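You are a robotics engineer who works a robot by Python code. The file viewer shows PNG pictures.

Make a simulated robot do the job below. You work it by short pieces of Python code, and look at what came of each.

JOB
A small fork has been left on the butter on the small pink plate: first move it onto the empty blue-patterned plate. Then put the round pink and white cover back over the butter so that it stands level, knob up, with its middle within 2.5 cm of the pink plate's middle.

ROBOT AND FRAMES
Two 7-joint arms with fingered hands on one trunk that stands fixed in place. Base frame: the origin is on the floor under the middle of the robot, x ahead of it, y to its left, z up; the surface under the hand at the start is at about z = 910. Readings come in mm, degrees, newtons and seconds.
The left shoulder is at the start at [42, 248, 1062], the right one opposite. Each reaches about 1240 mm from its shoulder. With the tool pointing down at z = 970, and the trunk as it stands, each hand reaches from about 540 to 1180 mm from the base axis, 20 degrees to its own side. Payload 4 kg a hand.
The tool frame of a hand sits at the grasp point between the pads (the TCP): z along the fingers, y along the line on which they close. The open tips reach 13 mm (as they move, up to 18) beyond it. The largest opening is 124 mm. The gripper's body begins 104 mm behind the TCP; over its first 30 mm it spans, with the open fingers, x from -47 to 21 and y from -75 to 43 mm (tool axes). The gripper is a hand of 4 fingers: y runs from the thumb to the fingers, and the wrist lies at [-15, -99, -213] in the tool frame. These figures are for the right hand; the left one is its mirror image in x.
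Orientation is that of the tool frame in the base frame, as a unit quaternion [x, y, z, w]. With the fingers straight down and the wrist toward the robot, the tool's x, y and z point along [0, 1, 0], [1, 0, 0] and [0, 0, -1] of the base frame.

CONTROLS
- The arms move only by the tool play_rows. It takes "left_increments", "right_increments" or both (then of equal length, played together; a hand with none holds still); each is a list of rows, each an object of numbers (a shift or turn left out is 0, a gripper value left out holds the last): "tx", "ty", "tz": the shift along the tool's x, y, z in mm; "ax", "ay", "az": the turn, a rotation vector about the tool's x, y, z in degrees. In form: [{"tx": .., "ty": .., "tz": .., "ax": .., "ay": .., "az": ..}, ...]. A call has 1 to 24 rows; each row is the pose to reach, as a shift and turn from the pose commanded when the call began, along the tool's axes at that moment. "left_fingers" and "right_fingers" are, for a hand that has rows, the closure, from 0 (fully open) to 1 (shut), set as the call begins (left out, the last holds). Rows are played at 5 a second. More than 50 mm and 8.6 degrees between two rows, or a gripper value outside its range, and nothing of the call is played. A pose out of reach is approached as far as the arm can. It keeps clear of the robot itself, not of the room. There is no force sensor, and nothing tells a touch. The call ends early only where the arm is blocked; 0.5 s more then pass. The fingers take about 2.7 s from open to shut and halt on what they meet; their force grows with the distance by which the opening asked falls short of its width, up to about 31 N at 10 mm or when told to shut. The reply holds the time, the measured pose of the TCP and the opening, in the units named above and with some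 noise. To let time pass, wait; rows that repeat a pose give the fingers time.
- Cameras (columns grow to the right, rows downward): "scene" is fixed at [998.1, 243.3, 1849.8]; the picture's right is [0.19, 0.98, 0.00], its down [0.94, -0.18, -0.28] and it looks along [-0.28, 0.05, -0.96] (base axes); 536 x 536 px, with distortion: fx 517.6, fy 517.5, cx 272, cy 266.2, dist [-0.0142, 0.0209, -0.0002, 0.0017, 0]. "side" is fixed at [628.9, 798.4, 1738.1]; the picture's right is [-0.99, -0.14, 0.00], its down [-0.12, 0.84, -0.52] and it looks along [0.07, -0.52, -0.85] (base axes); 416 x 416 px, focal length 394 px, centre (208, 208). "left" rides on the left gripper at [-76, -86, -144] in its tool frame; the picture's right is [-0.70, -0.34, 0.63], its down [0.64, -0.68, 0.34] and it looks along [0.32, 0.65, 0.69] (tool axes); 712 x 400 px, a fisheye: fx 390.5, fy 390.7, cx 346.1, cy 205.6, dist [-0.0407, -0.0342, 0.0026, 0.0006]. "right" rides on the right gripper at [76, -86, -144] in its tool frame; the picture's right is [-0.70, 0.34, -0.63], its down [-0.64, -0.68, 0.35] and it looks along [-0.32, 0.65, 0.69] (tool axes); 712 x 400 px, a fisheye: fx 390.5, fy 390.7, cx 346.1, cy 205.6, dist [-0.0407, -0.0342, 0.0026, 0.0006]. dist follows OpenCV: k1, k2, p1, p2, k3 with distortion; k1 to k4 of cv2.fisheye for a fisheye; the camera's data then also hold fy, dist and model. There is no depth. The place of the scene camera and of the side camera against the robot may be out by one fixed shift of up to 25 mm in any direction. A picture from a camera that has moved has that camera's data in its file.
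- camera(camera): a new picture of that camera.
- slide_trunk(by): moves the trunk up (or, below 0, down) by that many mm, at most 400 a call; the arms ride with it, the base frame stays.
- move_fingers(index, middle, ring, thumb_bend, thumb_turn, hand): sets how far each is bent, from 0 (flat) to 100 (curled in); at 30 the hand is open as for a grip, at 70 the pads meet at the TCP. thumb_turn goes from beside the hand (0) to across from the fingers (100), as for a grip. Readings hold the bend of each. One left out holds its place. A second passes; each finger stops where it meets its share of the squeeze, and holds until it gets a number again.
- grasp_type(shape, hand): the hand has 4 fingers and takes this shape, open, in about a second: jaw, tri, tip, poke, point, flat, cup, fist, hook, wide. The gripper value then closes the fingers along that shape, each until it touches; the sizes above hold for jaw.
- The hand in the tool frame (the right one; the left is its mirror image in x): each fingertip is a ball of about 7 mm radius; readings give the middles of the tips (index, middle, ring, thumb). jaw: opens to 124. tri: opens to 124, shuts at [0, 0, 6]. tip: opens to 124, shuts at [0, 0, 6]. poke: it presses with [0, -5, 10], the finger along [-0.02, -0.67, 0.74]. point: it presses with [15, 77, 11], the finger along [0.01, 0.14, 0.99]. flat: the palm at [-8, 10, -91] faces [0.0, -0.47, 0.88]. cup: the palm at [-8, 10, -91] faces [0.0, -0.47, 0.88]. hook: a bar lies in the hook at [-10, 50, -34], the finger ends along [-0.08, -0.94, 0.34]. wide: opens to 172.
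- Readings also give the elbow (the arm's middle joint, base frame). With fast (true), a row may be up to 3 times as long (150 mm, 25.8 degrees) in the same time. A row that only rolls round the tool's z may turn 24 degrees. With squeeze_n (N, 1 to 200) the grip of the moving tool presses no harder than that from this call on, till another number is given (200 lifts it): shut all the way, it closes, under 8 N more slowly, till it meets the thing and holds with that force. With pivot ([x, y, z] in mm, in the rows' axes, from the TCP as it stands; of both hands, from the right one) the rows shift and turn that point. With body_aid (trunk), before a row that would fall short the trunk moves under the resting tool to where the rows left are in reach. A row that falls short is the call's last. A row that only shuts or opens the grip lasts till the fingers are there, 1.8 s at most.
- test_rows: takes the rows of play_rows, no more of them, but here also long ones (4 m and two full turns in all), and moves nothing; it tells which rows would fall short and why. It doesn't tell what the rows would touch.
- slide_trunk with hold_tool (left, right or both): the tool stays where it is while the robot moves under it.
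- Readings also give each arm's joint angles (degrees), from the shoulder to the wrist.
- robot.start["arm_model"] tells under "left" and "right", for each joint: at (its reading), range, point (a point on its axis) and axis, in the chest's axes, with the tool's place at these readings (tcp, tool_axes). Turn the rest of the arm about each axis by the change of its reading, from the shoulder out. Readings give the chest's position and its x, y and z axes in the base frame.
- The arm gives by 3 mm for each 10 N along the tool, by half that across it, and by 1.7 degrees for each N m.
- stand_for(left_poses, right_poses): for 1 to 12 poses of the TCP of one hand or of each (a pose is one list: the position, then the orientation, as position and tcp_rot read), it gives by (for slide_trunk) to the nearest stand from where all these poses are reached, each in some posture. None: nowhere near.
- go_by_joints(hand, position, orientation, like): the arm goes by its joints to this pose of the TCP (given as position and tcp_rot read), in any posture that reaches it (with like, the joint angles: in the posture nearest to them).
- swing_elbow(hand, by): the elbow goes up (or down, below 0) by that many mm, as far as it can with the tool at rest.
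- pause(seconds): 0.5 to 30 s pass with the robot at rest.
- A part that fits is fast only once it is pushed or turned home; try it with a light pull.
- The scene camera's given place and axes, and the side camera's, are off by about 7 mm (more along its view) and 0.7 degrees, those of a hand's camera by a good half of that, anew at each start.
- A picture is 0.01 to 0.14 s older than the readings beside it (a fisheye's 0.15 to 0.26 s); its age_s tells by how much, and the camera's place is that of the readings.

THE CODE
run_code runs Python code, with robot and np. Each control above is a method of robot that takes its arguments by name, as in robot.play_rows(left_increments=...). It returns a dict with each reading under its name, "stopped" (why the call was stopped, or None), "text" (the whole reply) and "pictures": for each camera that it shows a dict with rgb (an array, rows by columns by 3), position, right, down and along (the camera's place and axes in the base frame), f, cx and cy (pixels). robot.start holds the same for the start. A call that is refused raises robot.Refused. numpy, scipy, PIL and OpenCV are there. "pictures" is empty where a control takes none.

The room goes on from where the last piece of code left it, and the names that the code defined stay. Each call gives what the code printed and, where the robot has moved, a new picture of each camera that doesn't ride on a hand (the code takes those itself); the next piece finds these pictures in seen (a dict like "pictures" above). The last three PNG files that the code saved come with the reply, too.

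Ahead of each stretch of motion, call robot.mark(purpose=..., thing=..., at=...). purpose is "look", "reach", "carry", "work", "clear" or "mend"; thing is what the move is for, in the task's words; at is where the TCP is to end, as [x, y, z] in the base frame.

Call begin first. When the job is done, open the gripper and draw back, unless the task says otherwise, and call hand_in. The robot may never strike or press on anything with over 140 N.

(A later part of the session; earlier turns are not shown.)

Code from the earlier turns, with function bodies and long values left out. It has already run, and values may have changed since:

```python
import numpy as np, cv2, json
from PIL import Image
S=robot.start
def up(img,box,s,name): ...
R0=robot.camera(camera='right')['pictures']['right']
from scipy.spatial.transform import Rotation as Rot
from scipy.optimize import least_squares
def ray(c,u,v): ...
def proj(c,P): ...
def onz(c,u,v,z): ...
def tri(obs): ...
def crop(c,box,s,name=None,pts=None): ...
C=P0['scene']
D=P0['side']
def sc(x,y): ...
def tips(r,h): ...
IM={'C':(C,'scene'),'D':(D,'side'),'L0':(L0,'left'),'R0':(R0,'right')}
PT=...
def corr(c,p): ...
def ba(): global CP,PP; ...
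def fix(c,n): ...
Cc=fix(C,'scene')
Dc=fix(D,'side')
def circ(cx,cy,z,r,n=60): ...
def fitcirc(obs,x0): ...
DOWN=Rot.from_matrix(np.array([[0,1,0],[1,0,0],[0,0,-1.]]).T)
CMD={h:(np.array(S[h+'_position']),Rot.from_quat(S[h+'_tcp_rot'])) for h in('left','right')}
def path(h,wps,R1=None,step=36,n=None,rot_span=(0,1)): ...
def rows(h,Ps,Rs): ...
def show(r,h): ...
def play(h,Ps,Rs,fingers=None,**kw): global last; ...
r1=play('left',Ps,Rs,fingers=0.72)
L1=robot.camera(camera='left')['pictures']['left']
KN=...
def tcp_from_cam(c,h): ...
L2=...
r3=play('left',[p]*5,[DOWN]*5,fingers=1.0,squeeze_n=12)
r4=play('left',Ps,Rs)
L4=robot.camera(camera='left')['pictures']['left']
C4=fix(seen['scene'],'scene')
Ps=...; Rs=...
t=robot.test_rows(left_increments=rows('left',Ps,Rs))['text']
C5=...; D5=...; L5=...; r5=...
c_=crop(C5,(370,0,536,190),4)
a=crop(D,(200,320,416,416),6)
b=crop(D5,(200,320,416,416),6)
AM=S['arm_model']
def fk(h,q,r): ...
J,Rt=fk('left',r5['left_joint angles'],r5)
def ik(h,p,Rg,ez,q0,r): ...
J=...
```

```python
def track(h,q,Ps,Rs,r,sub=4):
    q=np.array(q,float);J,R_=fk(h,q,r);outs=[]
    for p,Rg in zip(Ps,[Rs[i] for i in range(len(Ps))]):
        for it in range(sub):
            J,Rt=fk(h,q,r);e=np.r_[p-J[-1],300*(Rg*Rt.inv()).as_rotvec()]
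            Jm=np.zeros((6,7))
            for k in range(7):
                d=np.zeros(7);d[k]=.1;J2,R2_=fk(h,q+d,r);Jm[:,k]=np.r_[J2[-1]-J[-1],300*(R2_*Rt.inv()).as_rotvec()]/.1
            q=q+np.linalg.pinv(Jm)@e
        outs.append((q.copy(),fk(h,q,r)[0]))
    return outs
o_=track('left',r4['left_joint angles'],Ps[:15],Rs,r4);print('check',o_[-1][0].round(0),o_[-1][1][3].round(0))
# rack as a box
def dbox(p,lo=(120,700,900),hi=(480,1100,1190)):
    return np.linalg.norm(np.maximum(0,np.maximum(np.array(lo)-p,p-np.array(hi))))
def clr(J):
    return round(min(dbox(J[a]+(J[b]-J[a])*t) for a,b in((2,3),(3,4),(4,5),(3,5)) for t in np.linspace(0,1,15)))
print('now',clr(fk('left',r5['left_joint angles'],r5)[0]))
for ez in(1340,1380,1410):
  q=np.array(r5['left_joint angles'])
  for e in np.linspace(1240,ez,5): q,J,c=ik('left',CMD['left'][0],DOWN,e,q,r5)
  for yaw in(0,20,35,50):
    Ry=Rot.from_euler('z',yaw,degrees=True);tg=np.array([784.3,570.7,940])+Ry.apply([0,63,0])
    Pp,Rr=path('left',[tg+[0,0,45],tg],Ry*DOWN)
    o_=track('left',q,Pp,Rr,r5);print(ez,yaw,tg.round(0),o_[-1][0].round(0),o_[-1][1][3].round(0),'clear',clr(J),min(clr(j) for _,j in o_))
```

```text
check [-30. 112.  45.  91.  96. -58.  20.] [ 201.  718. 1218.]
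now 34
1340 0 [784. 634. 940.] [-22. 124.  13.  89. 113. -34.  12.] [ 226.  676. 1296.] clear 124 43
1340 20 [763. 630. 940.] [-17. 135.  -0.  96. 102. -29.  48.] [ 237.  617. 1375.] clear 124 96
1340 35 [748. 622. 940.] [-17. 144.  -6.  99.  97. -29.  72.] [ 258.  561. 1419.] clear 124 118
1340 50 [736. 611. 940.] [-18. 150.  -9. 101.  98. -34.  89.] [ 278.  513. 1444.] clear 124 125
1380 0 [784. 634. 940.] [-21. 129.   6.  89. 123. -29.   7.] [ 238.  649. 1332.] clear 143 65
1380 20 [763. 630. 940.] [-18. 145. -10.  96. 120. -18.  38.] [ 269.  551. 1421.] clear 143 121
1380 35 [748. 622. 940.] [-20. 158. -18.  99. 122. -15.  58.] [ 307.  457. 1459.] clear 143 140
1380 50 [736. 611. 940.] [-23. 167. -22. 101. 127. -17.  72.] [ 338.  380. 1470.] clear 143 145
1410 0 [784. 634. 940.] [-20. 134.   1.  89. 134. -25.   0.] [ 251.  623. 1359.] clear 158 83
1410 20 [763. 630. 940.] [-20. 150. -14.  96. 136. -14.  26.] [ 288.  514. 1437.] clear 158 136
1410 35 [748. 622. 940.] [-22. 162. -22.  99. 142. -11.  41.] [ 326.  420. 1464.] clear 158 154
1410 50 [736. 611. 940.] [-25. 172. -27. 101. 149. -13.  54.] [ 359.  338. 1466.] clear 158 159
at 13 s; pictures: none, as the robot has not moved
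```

```python
robot.mark(purpose='mend',thing='small fork',at=[float(x) for x in CMD['left'][0]])
r6=robot.swing_elbow(hand='left',by=120);show(r6,'left');print(r6['left_joint angles'],r6['chest position'])
CMD['left']=(np.array(r6['left_position']),Rot.from_quat(r6['left_tcp_rot']))
Ry=Rot.from_euler('z',22,degrees=True);RF=Ry*DOWN;tg=np.array([785,570.7,940])+Ry.apply([0,63,0])
Pp,Rr=path('left',[tg+[0,0,60],tg+[0,0,25]],RF)
o_=track('left',r6['left_joint angles'],Pp,Rr,r6);print(Pp.round(0),[clr(j) for _,j in o_],o_[-1][0].round(0))
print(robot.test_rows(left_increments=rows('left',Pp,Rr))['text'])
L6=robot.camera(camera='left')['pictures']['left'];L6c=fix(L6,'left');L5c=fix(L5,'left')
crop(L6,(360,130,660,400),4,'a.png')
```

```text
stopped None t 14.4 left [768.8, 597.4, 1050.7] [0.707, 0.707, -0.001, -0.001] w 11.4 bend [67.0, 67.0, 70.0, 66.0, 100.0] tips [[-8.4, 12.2, 5.4], [9.8, 11.9, 4.4], [24.4, 7.4, 0.2], [-0.9, -11.6, 7.5]] elbow [190.4, 650.7, 1354.0] cmd [ 767.5  596.1 1049. ]
[-11.6, 128.3, 11.3, 91.9, 117.9, -40.8, 13.2] [8.3, 3.4, 1063.7]
[[ 766.  609. 1040.]
 [ 763.  623. 1021.]
 [ 761.  629.  997.]
 [ 761.  629.  974.]
 [ 761.  629.  965.]] [125, 117, 116, 121, 124] [-15. 139.  -3.  96. 108. -28.  46.]
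every row is in reach
left fingertips at the last pose, as now bent (base frame): [[775.0, 625.0, 959.0], [769.0, 641.0, 959.0], [758.0, 654.0, 964.0], [751.0, 624.0, 957.0]]
at 14 s; pictures: scene, side, a.png
```

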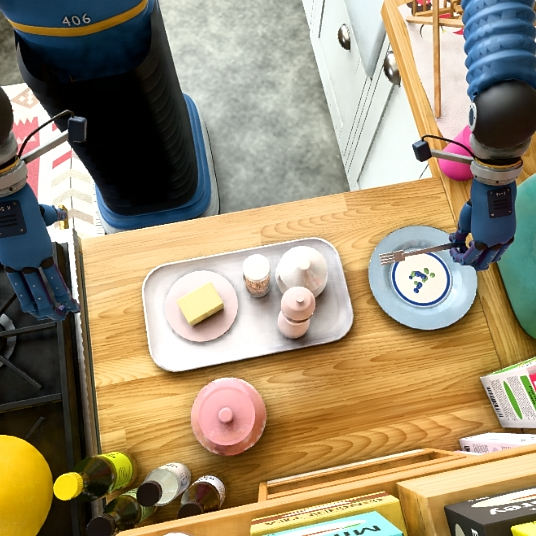

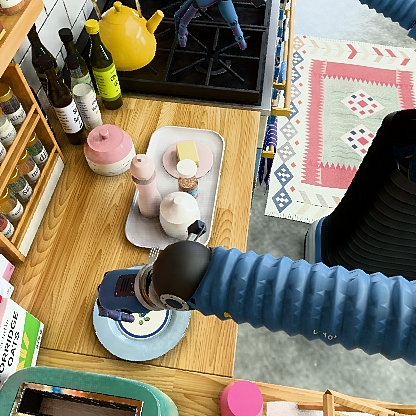

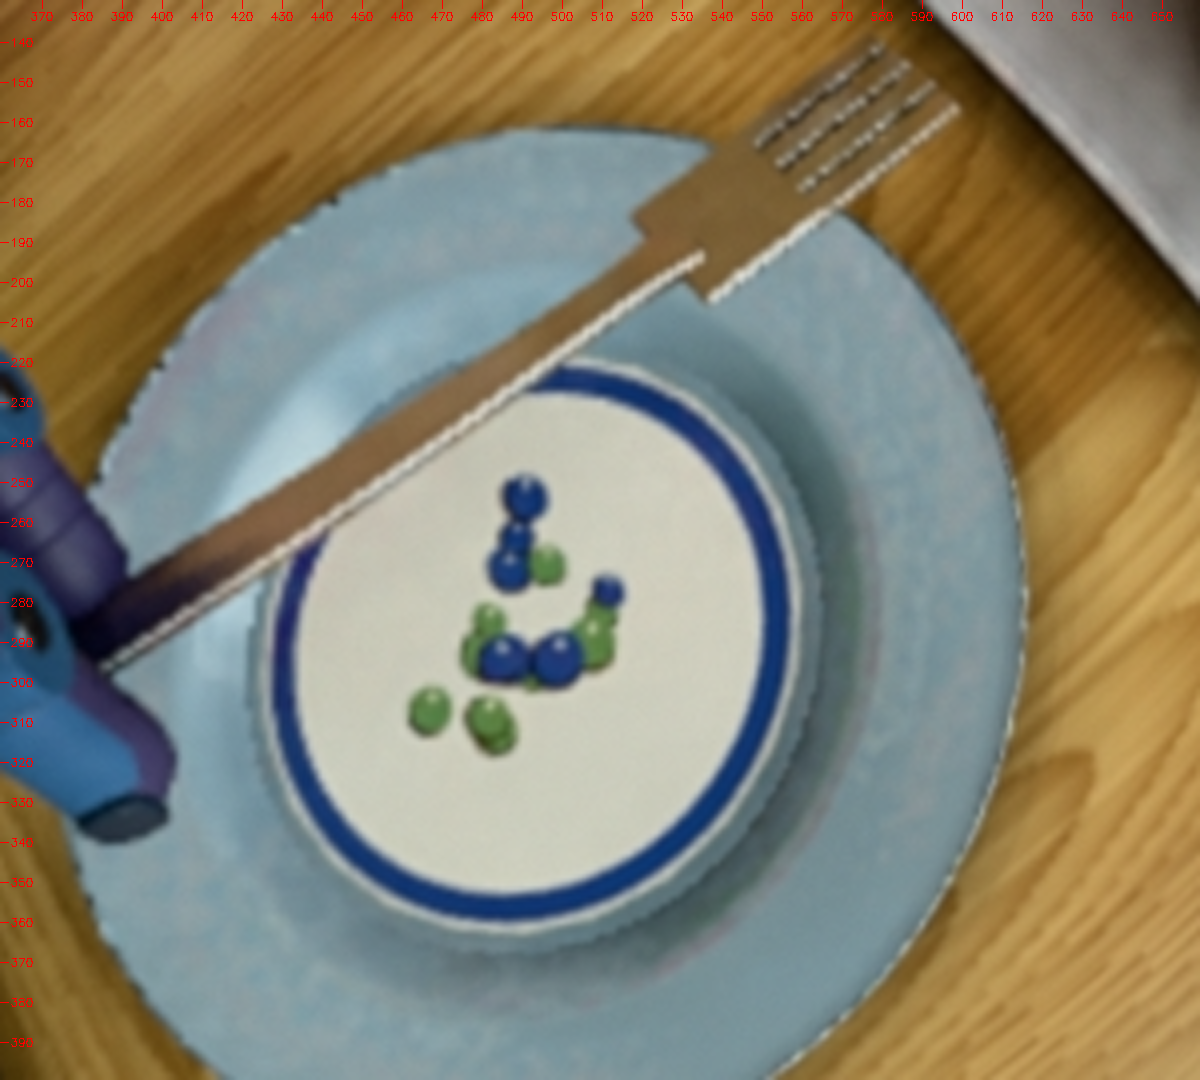

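```python
print('rim',fitcirc([(Cc,[(368,272),(418,225),(477,281),(427,329.7)]),(Dc,[(92.3,316),(145,264.3),(190.5,308),(136,360.7)]),(L6c,[(500,161),(616,280),(600,343),(440,182),(390,240),(590,203)])],[785,570,930,100]))
print('ring',fitcirc([(Cc,[(393,275),(418,251),(448,279),(423,304)]),(Dc,[(118,313),(144,287.3),(167.3,310),(140.5,336)]),(L6c,[(501,224),(553.5,285),(486,356.5),(430.5,293)])],[785,570,930,50]))
print('shoulder',fitcirc([(Cc,[(383,272),(415,239.5),(461,280),(425,314)]),(L6c,[(500,195),(579,280),(485,384),(403,295)])],[785,570,925,70]))
print(tri([(Cc,432,274.7),(Dc,140.5,322),(L6c,467,307)]))
robot.mark(purpose='carry',thing='small fork',at=[761,629,940])
Pp,Rr=path('left',[tg+[0,0,60],tg+[0,0,16]],RF,n=8,rot_span=(0,.8))
r7=play('left',Pp,Rr);print(r7['left_joint angles'])
L7=robot.camera(camera='left')['pictures']['left'];C7=robot.camera(camera='scene')['pictures']['scene'];D7=robot.camera(camera='side')['pictures']['side']
crop(L7,(260,40,712,400),3,'a.png');crop(C7,(350,200,500,340),6,'b.png');crop(D7,(80,240,220,380),6,'c.png')
```

```text
rim (array([784.3, 571.4, 927. ,  99.7]), array([ 0.6,  0.8,  0.7,  0.1,  1.2,  1.8,  0.5, -0.7, -0.1, -0.6, -1. ,
       -0.4, -1.4, -1.6]))
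ring (array([783.8, 570.7, 918.1,  50.9]), array([ 0.5,  0.2, -0. ,  0.3,  0.2,  0.6,  0.1, -0.1, -0.7, -1. ,  0.1,
       -0.2]))
shoulder (array([783.9, 571.3, 925.6,  71.4]), array([ 0.8,  0.4,  0.3, -0.1, -0.1, -0.8, -0.3, -0.1]))
(array([783.3, 593.3, 917.2]), [0.2, 0.1, 0.1])
stopped None t 16.6 left [760.4, 627.5, 955.9] [0.558, 0.83, 0.001, 0.001] w 9.0 bend [67.0, 67.0, 70.0, 67.0, 100.0] tips [[-8.4, 12.2, 5.4], [9.8, 11.9, 4.4], [24.4, 7.4, 0.2], [-0.9, -11.6, 7.5]] elbow [220.7, 624.3, 1375.3] cmd [761.4 629.1 956. ]
[-14.7, 133.6, 1.1, 96.9, 98.4, -33.0, 51.5]
at 17 s; pictures: scene, side, a.png, b.png, c.png
```

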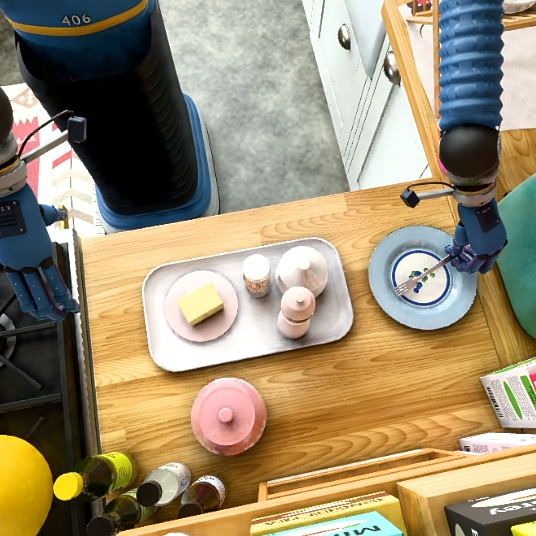

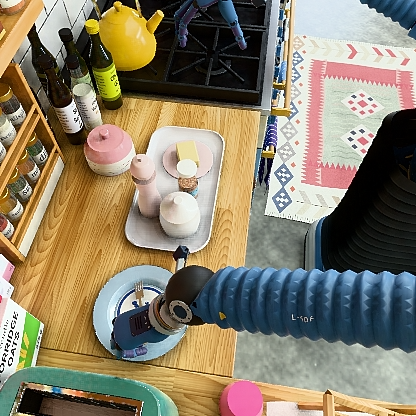

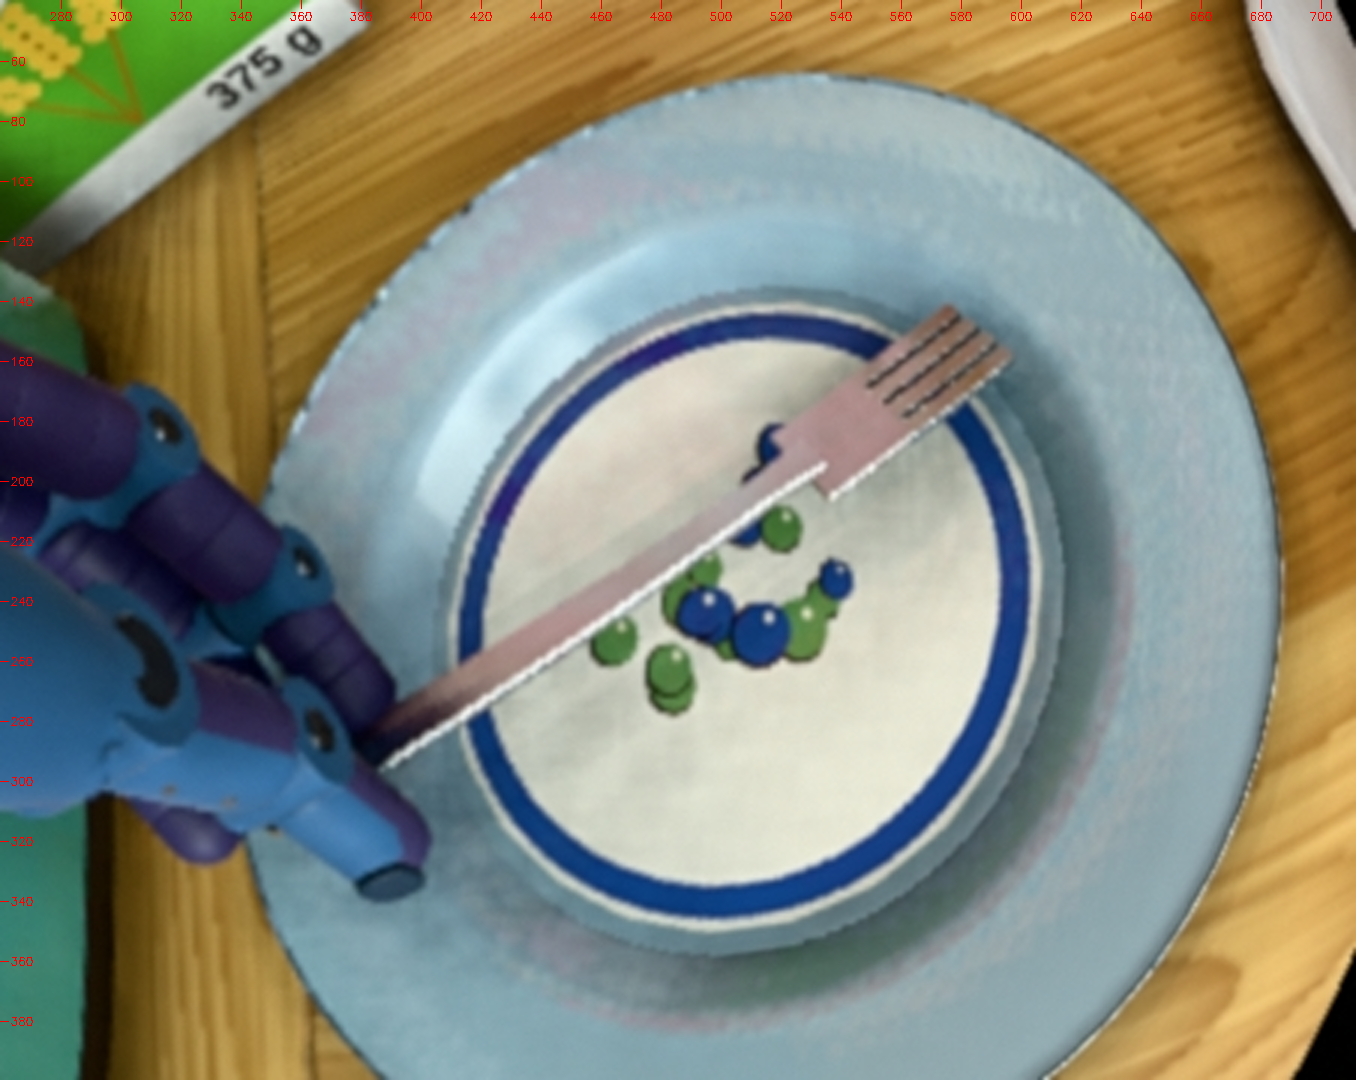

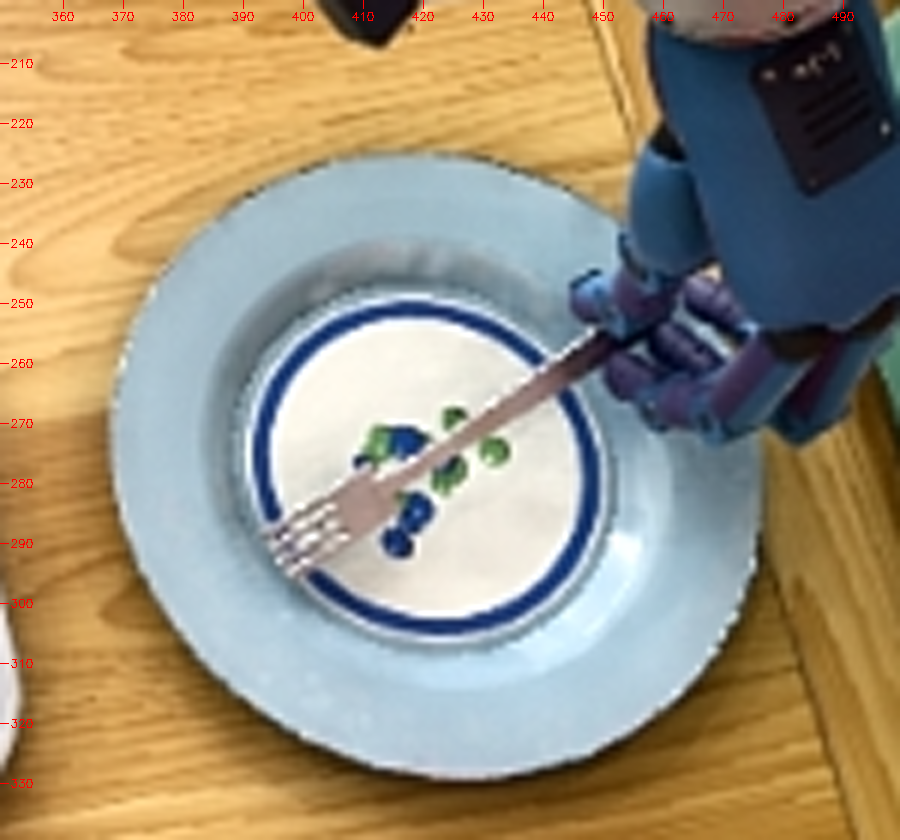

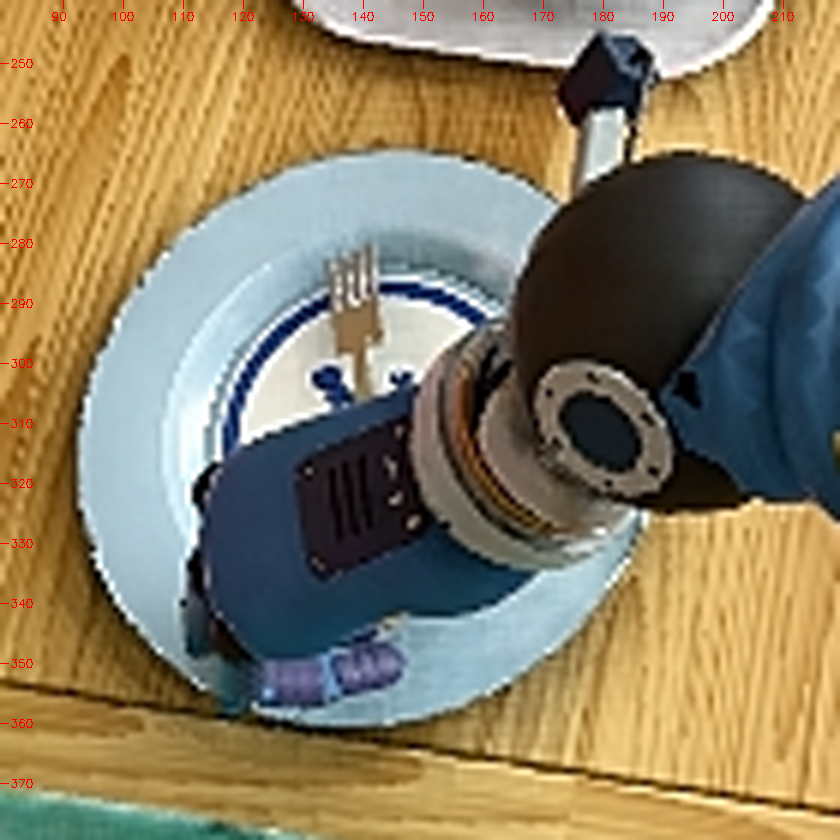

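```python
Pp,Rr=path('left',[tg+[0,0.5,0]],RF,n=3)
r8=play('left',Pp,Rr)
if not r8['stopped']:
    robot.mark(purpose='clear',thing='small fork',at=[715,560,1100])
    r9=play('left',[CMD['left'][0]]*3,[RF]*3,fingers=0.7)
L9=robot.camera(camera='left')['pictures']['left'];C9=robot.camera(camera='scene')['pictures']['scene']
crop(L9,(260,40,712,400),3,'a.png');crop(C9,(350,200,500,340),6,'b.png')
Pp,Rr=path('left',[tg+[0,-1,50],(742,600,1060),(715,560,1100)],RF)
o_=track('left',last['left_joint angles'],Pp,Rr,last);print([clr(j) for _,j in o_],o_[-1][0].round(0),o_[-1][1][3].round(0))
```

```text
stopped None t 17.5 left [761.8, 630.7, 939.2] [0.558, 0.83, 0.001, 0.001] w 8.9 bend [67.0, 67.0, 70.0, 67.0, 100.0] tips [[-8.4, 12.2, 5.4], [9.8, 11.9, 4.4], [24.4, 7.4, 0.2], [-0.9, -11.6, 7.5]] elbow [222.6, 624.5, 1371.8] cmd [761.4 629.6 940. ]
stopped None t 19.6 left [762.1, 630.3, 939.5] [0.558, 0.83, 0.001, 0.001] w 35.3 bend [59.0, 57.0, 58.0, 59.0, 100.0] tips [[-8.0, 24.2, 4.1], [9.0, 26.6, 4.2], [24.7, 26.4, -0.4], [-0.1, -23.1, 7.1]] elbow [227.7, 627.1, 1372.9] cmd [761.4 629.6 940. ]
[102, 118, 139, 162, 186, 205, 212] [ -3. 137.   4. 101. 107. -45.  48.] [ 154.  601. 1426.]
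at 20 s; pictures: scene, side, a.png, b.png
```

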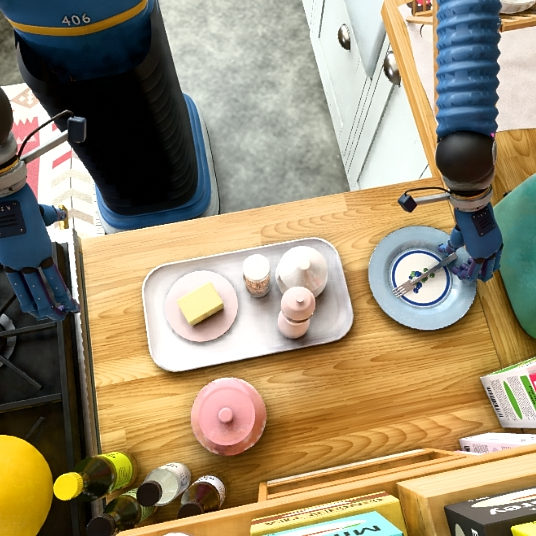

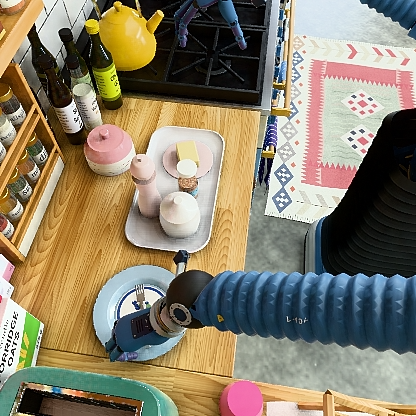

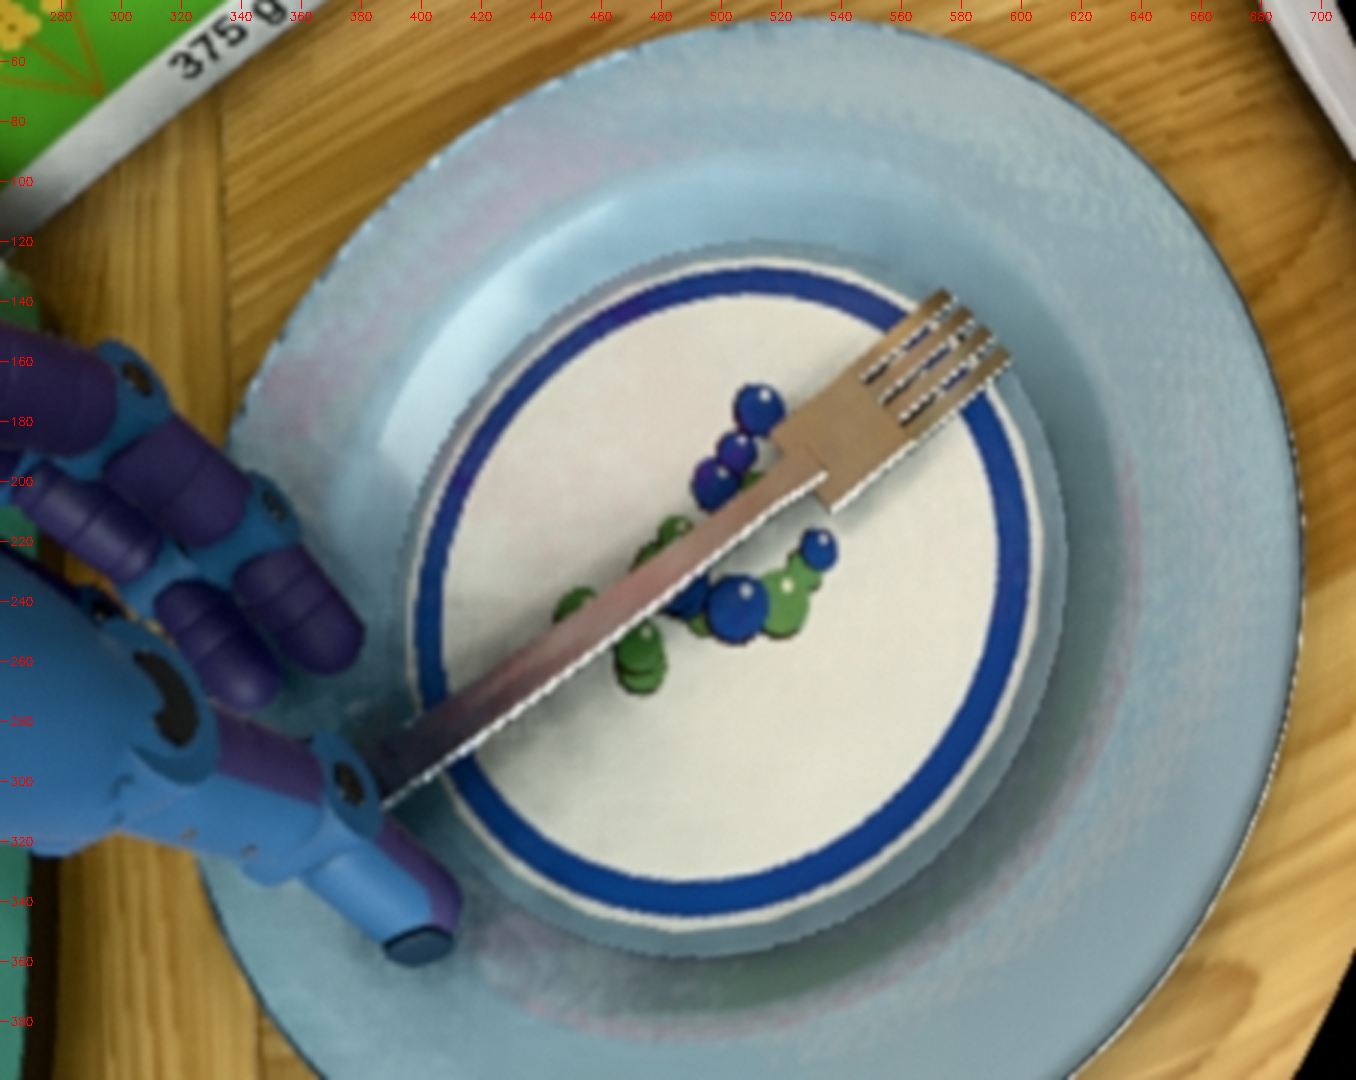

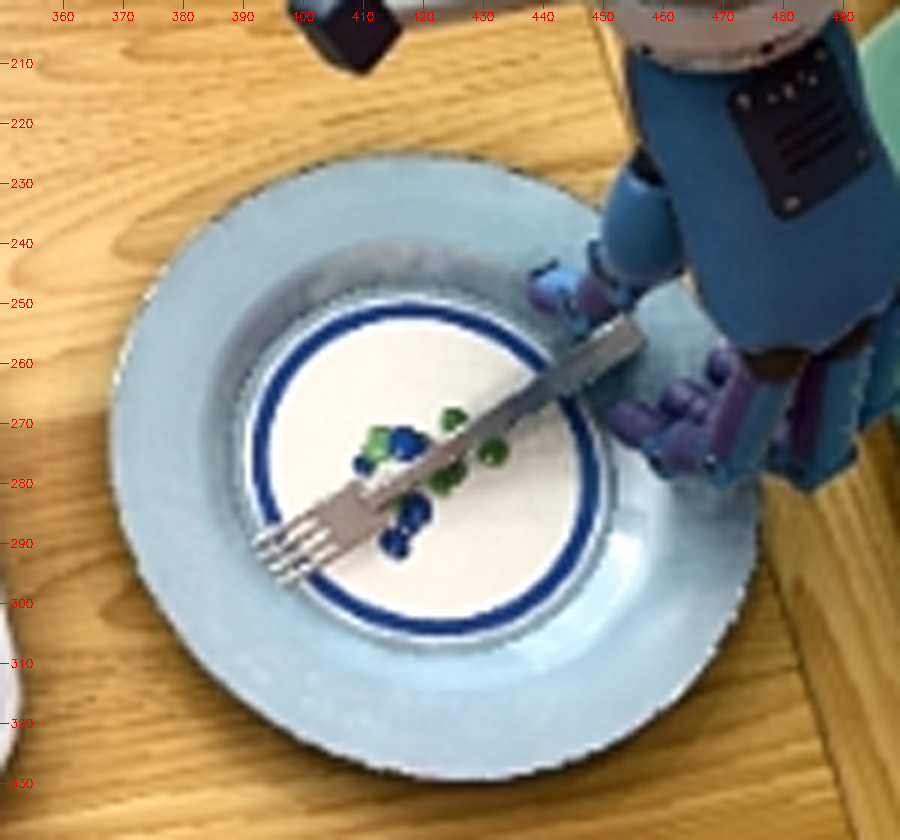

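```python
Pp,Rr=path('left',[tg+[0,-1,50],(742,600,1060),(715,560,1100)],RF,n=8)
r10=play('left',Pp,Rr,fingers=0.0)
CMD['right']=(np.array(r10['right_position']),Rot.from_quat(r10['right_tcp_rot']))
print(CMD['right'][0],r10['right_joint angles'],r10['right_elbow'])
for yaw in(0,20,35):
    RK=Rot.from_euler('z',yaw,degrees=True)*DOWN
    Q,Rq=path('right',[(830,120,1130),(930,175,1085),(958,180,1050),(958,180,1006)],RK)
    o_=track('right',r10['right_joint angles'],Q,Rq,r10);print(yaw,o_[-1][0].round(0),o_[-1][1][3:6].round(0).tolist())
    Q2=np.array([(958,180,1070),(860,170,1080),(760,163,1075),(760,163,1015)],float)
    o2=track('right',o_[-1][0],Q2,[RK]*4,r10);print('   ',o2[-1][0].round(0),o2[-1][1][3:6].round(0).tolist())
R10=robot.camera(camera='right')['pictures']['right'];crop(R10,(0,0,712,400),2,'a.png')
print('kettle spout',onz(Dc,160,13,1060).round(0),'shelf edge',[onz(Cc,u,v,z).round(0) for u,v in[(120,535),(250,505)] for z in(1250,1350)], [onz(Dc,u,v,z).round(0) for u,v in[(43,7),(0,75)] for z in(1250,1350)])
```

```text
stopped None t 21.7 left [714.4, 558.4, 1098.9] [0.558, 0.83, 0.001, 0.001] w 115.3 bend [30.0, 30.0, 30.0, 36.0, 98.0] tips [[-7.9, 69.3, 4.4], [8.5, 68.4, 5.1], [26.0, 70.0, -0.2], [0.6, -67.6, 1.2]] elbow [146.3, 632.2, 1399.3] cmd [ 715.  560. 1100.]
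[ 717.3    5.7 1155.8] [110.7, 25.2, -68.3, 101.1, -110.9, 103.7, -111.0] [512.6, -439.9, 1173.4]
0 [ 104.   -2.  -78.   53. -123.   80. -126.] [[557.0, -196.0, 1116.0], [674.0, -94.0, 1148.0], [859.0, 165.0, 1219.0]]
    [ 104.   11.  -77.   91. -122.   96. -105.] [[557.0, -307.0, 1112.0], [614.0, -166.0, 1152.0], [661.0, 148.0, 1228.0]]
20 [ 102.    1.  -74.   54. -117.   73. -147.] [[560.0, -217.0, 1101.0], [680.0, -120.0, 1136.0], [870.0, 132.0, 1219.0]]
    [ 102.   13.  -75.   92. -118.   86. -124.] [[555.0, -332.0, 1095.0], [617.0, -194.0, 1139.0], [672.0, 115.0, 1228.0]]
35 [ 101.    1.  -71.   52. -110.   71. -165.] [[561.0, -221.0, 1091.0], [685.0, -129.0, 1128.0], [885.0, 111.0, 1219.0]]
    [ 100.   14.  -72.   92. -113.   80. -139.] [[553.0, -344.0, 1079.0], [621.0, -209.0, 1127.0], [687.0, 94.0, 1228.0]]
kettle spout [ 901. -236. 1060.] shelf edge [array([1063.,   70., 1250.]), array([1050.,   99., 1350.]), array([1061.,  207., 1250.]), array([1048.,  212., 1350.])] [array([1064.,   70., 1250.]), array([ 970.,  221., 1350.]), array([1066.,  280., 1250.]), array([ 972.,  387., 1350.])]
at 23 s; pictures: scene, side, a.png
```

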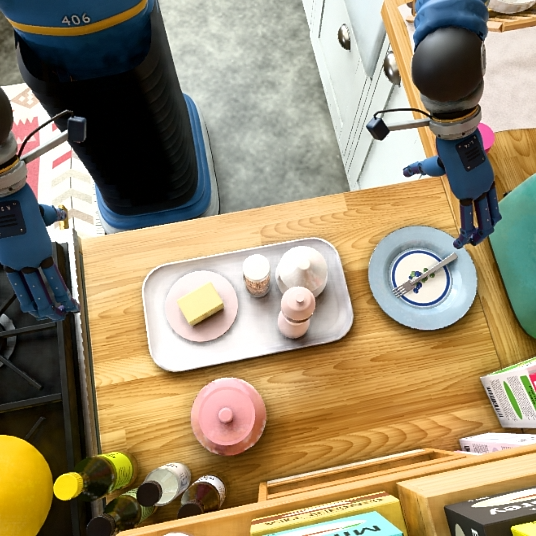

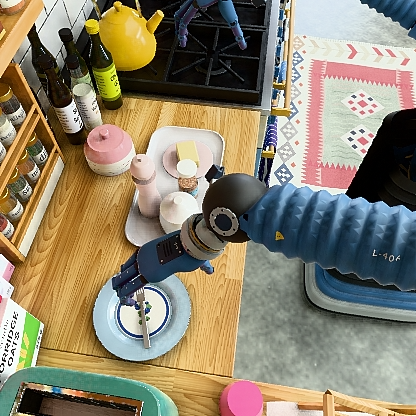

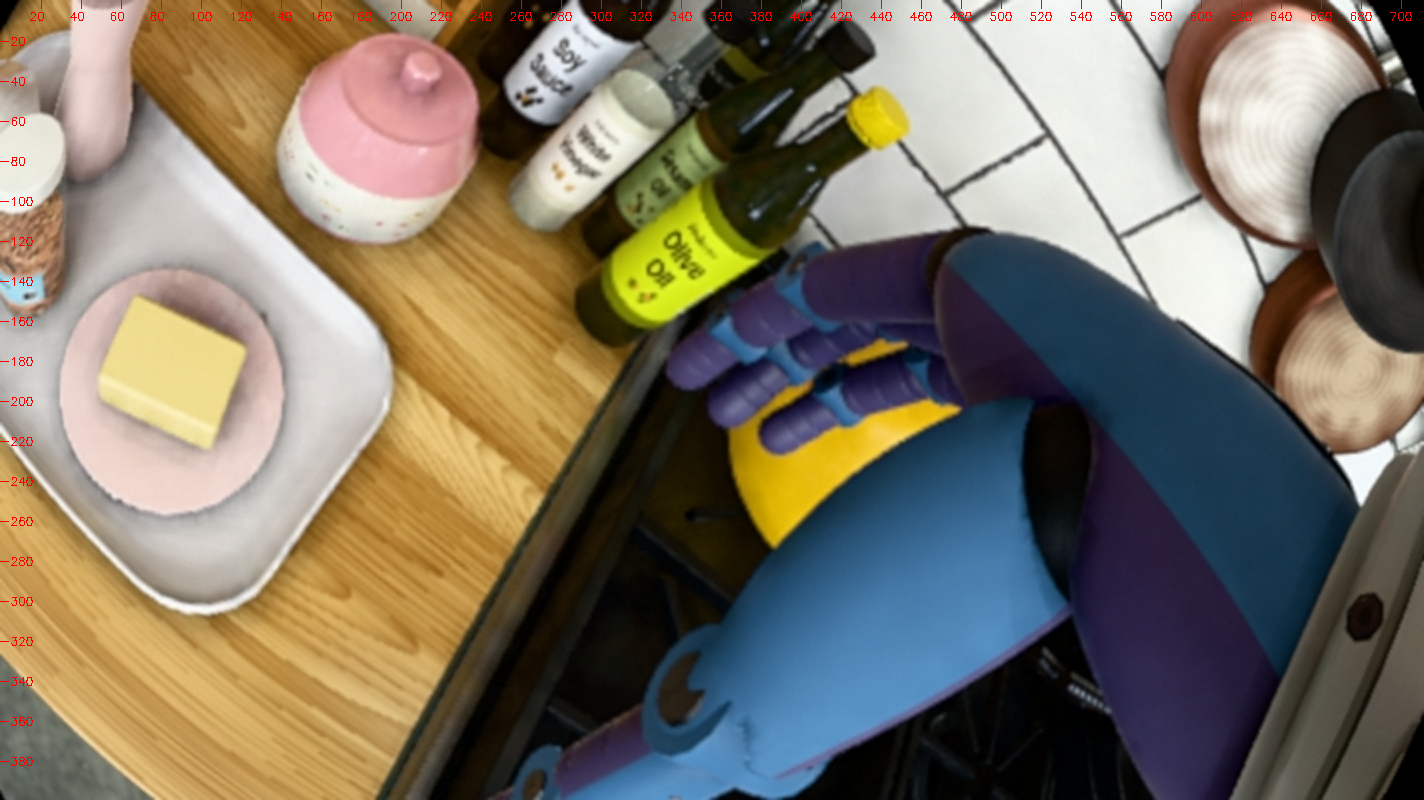

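```python
RK=Rot.from_euler('z',-8,degrees=True)*DOWN
Q,Rq=path('right',[(830,115,1135),(925,172,1090),(955,180,1055),(957,180,1038)],RK)
t=robot.test_rows(right_increments=rows('right',Q,Rq))['text'];print(len(Q),t)
if t.startswith('every row'):
    robot.mark(purpose='reach',thing='round pink and white cover',at=[958,180,1006])
    r11=play('right',Q,Rq,fingers=0.64)
    R11=robot.camera(camera='right')['pictures']['right'];R11c=fix(R11,'right');t11=tips(r11,'right')
    crop(R11,(0,0,712,400),2,'a.png',pts=proj(R11c,np.vstack([t11,PP['knob']])))
    crop(R11,(150,180,400,400),5,'b.png',pts=proj(R11c,np.vstack([t11,PP['knob']])))
    D11=robot.camera(camera='side')['pictures']['side'];crop(D11,(60,70,170,185),8,'c.png',pts=proj(Dc,np.vstack([t11,PP['knob']])))
```

```text
13 every row is in reach
right fingertips at the last pose, as now bent (base frame): [[1026.0, 176.0, 1034.0], [1024.0, 159.0, 1034.0], [1022.0, 142.0, 1040.0], [888.0, 187.0, 1038.0]]
stopped None t 29.0 right [957.7, 176.9, 1039.0] [0.753, 0.658, 0.0, 0.001] w 44.4 bend [56.0, 56.0, 56.0, 56.0, 100.0] tips [[7.6, 28.8, 5.1], [-8.5, 28.8, 4.1], [-24.6, 29.3, 0.0], [0.2, -30.1, 7.0]] elbow [549.5, -191.9, 1169.8] cmd [ 957.  180. 1038.]
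at 31 s; pictures: scene, side, a.png, b.png, c.png
```

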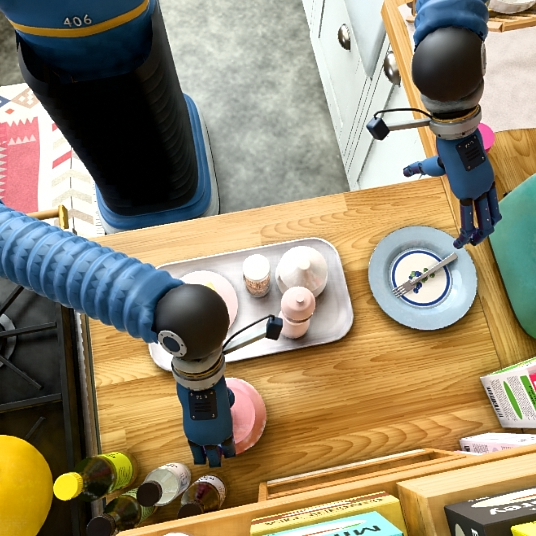

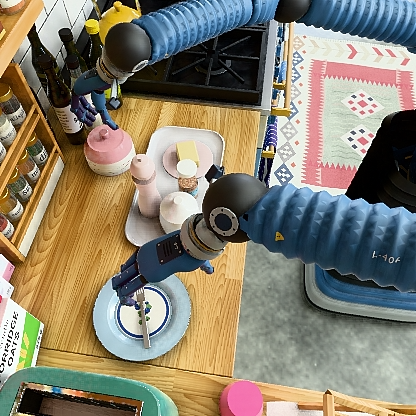

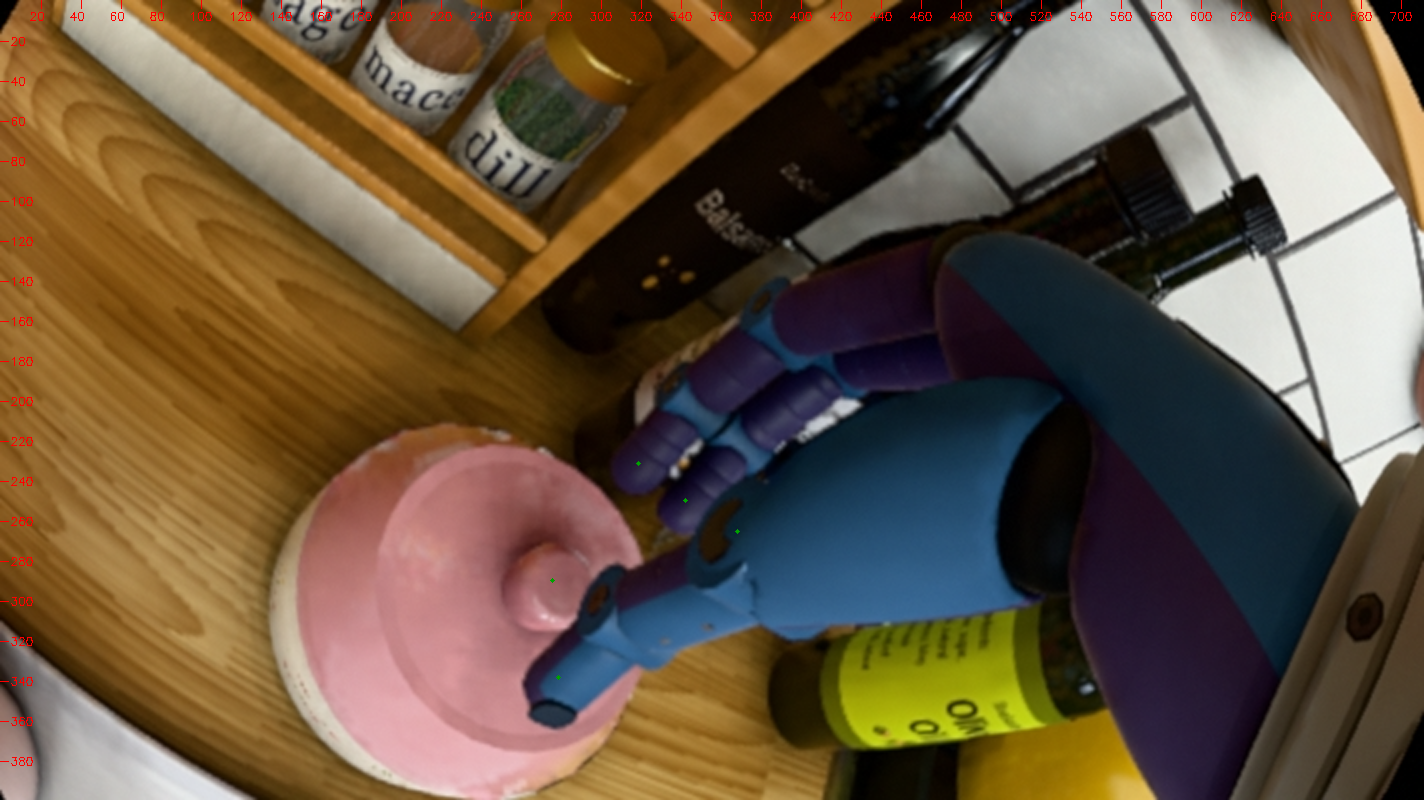

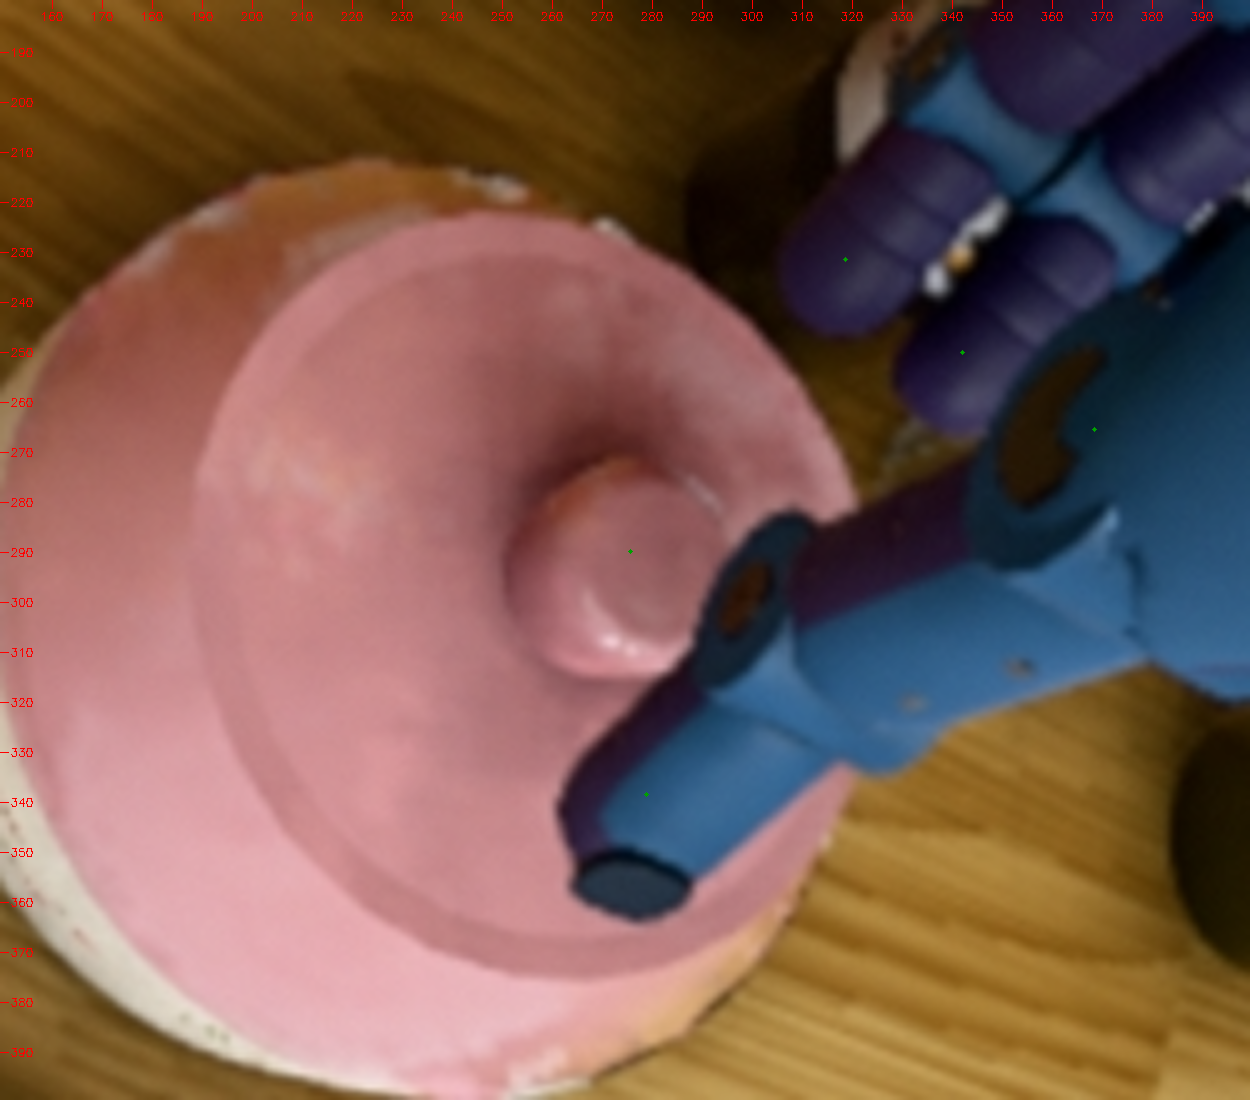

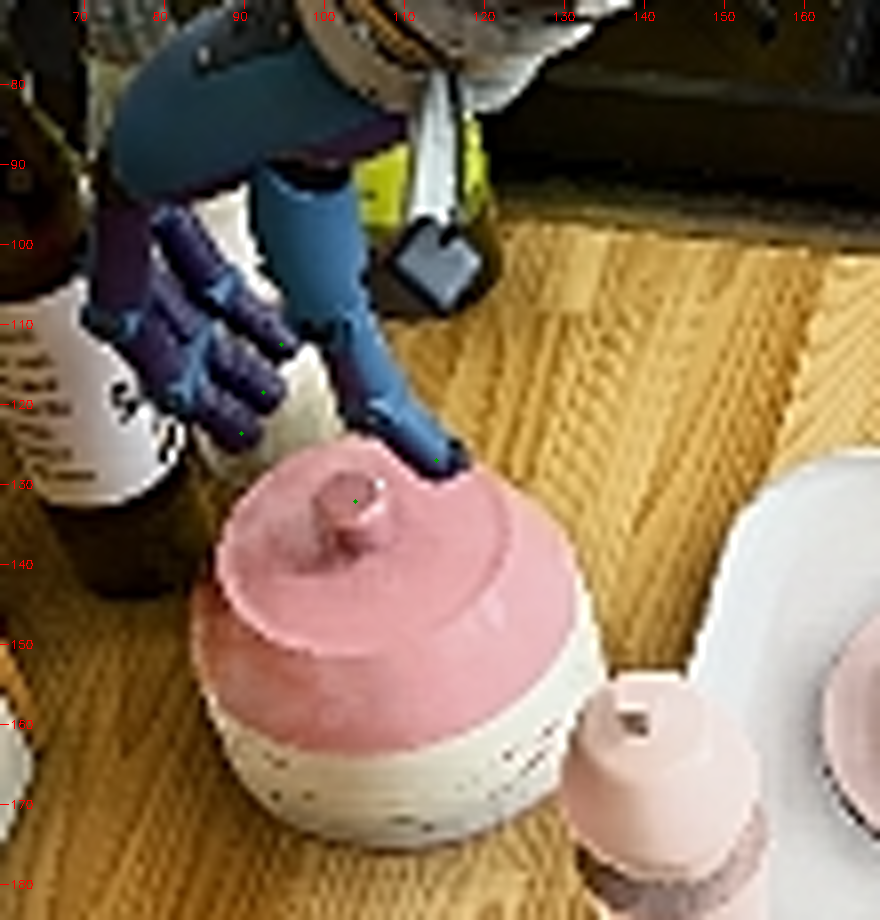

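```python
IM['R11']=(R11,'right');PT['knob'].append(('R11',280.5,291))
KN+=[('R11',t11[0],319,233,1),('R11',t11[1],342,252.5,1),('D',t11[0],89.5,123.3,.6),('D',t11[1],92.5,118.5,.6),('D',t11[3],114,127,.6)]
o=ba()
Cc=fix(C,'scene');Dc=fix(D,'side');Rc=fix(R0,'right');R11c=fix(R11,'right');L1c=fix(L1,'left');L4c=fix(L4,'left');L2c=fix(L2,'left')
print('top',fitcirc([(Cc,[(198,415),(226,386.5),(254.7,415),(226,444.7)]),(R11c,[(188,288),(250,222),(300,244),(265,375.5),(215,350),(205,243)]),(L1c,[(296,103),(357,36),(376,56),(315,122),(355,100)])],[958,180,990,45]))
print('base',[onz(R11c,250.5,296,z).round(1) for z in(988,992,996)],[onz(L1c,333,81,z).round(1) for z in(988,992,996)])
# pink plate with close views
print('pink',fitcirc([(Cc,[(201,269.7),(237.5,303),(200,341.3),(165,305)]),(L1c,[(535,175.7),(615.5,266),(432,282),(470,199),(600,317),(520,372)]),(L2c,[(513,130.5),(616.5,240),(492,377),(385,262),(420,175)])],[760,165,925,65]))
print(tcp_from_cam(R11,'right'))
```

```text
[[-0.24 -0.58  1.44  0.38  0.8   0.33]
 [ 0.35 -0.06  1.68 -0.01  0.01  0.12]
 [-0.96 -2.3   5.15 -0.08  0.07 -0.06]
 [ 4.96 -0.12  1.79 -0.8   0.16 -0.09]] [-14.1  -4.7  -7.4] cost 36.506079864219906 max 2.963131016678705
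knob [ 958.3  179.3 1009.4] [0.7 0.7 1.1]
hend [759.1 232.6 952.7] [0.8 0.8 1.5]
tine [759.5  93.9 951.8] [0.8 0.7 1.7]
neck [759.6 133.  950.8] [0.8 0.7 1.6]
b1 [726.3 187.3 950.4] [0.8 0.7 1.9]
b2 [793.4 139.3 946.1] [1.1 0.7 2.1]
b3 [768.1 202.1 951.7] [1.  0.7 2. ]
jar [ 738.3  270.  1027.4] [0.8 0.9 1.6]
wknob [ 744.8  350.  1015.1] [0.9 1.1 1.8]
mill [ 822.3  320.5 1108.8] [1.  0.9 1.4]
p1 [783.8 593.2 916.8] [1.2 1.2 2.4]
p2 [773.3 584.3 916.2] [1.2 1.2 2.5]
p3 [806.4 555.3 917.4] [1.2 1.1 2.4]
p4 [780.5 552.1 916.6] [1.2 1.1 2.4]
ycap [1010.   -14.2 1163.2] [1.3 1.3 1.8]
bcap [1062.7   19.3 1157.8] [1.2 1.1 1.6]
s1 [898.5 165.1 923.9] [5.8 1.2 6.8]
s2 [900.9 154.2 923.9] [5.6 1.  6.6]
s3 [909.7 138.5 938.2] [5.2 0.9 5.6]
h1 [754.1 232.5 952.7] [0.8 0.9 1.9]
h2 [764.4 232.9 952.4] [0.8 0.9 1.8]
top (array([958.9, 179.2, 989. ,  44.5]), array([-0.2, -0.7,  0.8,  0.3, -0.3, -0.5,  0.4,  1.6, -1.1, -0.8,  0.4,
       -0.3, -0.9,  0.3,  0.9]))
base [array([955.8, 184.9, 988. ]), array([954.3, 186.4, 992. ]), array([952.9, 187.9, 996. ])] [array([956.3, 182.6, 988. ]), array([950. , 181.7, 992. ]), array([943.6, 180.8, 996. ])]
pink (array([759.2, 162.5, 920.7,  65.7]), array([ 1.4,  0.7,  0. , -0.5, -0.8, -0.1,  0.5,  0.6, -0.7,  1.3,  1. ,
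        0.2, -2. , -1.8,  0.1]))
(array([ 955.5,  176.4, 1039.1]), array([-0.06,  0.22,  7.7 ]))
at 31 s; pictures: none, as the robot has not moved
```

```python
Q,Rq=path('right',[(958.5,181.3,1020),(958.5,181.3,1005.8)],RK,n=4)
r12=play('right',Q,Rq)
R12=robot.camera(camera='right')['pictures']['right'];R12c=fix(R12,'right');t12=tips(r12,'right');print(t12.round(1),tcp_from_cam(R12,'right'))
crop(R12,(150,150,420,400),4,'b.png',pts=proj(R12c,np.vstack([t12,PP['knob'],circ(958.9,179.2,989,44.5,24)])))
D12=robot.camera(camera='side')['pictures']['side'];crop(D12,(60,70,170,185),8,'c.png')
```

```text
stopped None t 33.8 right [956.6, 179.8, 1007.8] [0.753, 0.658, 0.0, 0.001] w 44.4 bend [56.0, 56.0, 56.0, 56.0, 100.0] tips [[7.6, 28.8, 5.1], [-8.5, 28.8, 4.1], [-24.6, 29.3, 0.0], [0.2, -30.1, 7.0]] elbow [552.8, -195.2, 1147.6] cmd [ 958.5  181.3 1005.8]
[[ 986.2  183.5 1002.7]
 [ 984.   167.5 1003.8]
 [ 982.3  151.5 1007.9]
 [ 926.8  184.  1000.8]] (array([ 957.3,  179.3, 1006.3]), array([-0.14,  0.21,  7.79]))
at 35 s; pictures: scene, side, b.png, c.png
```

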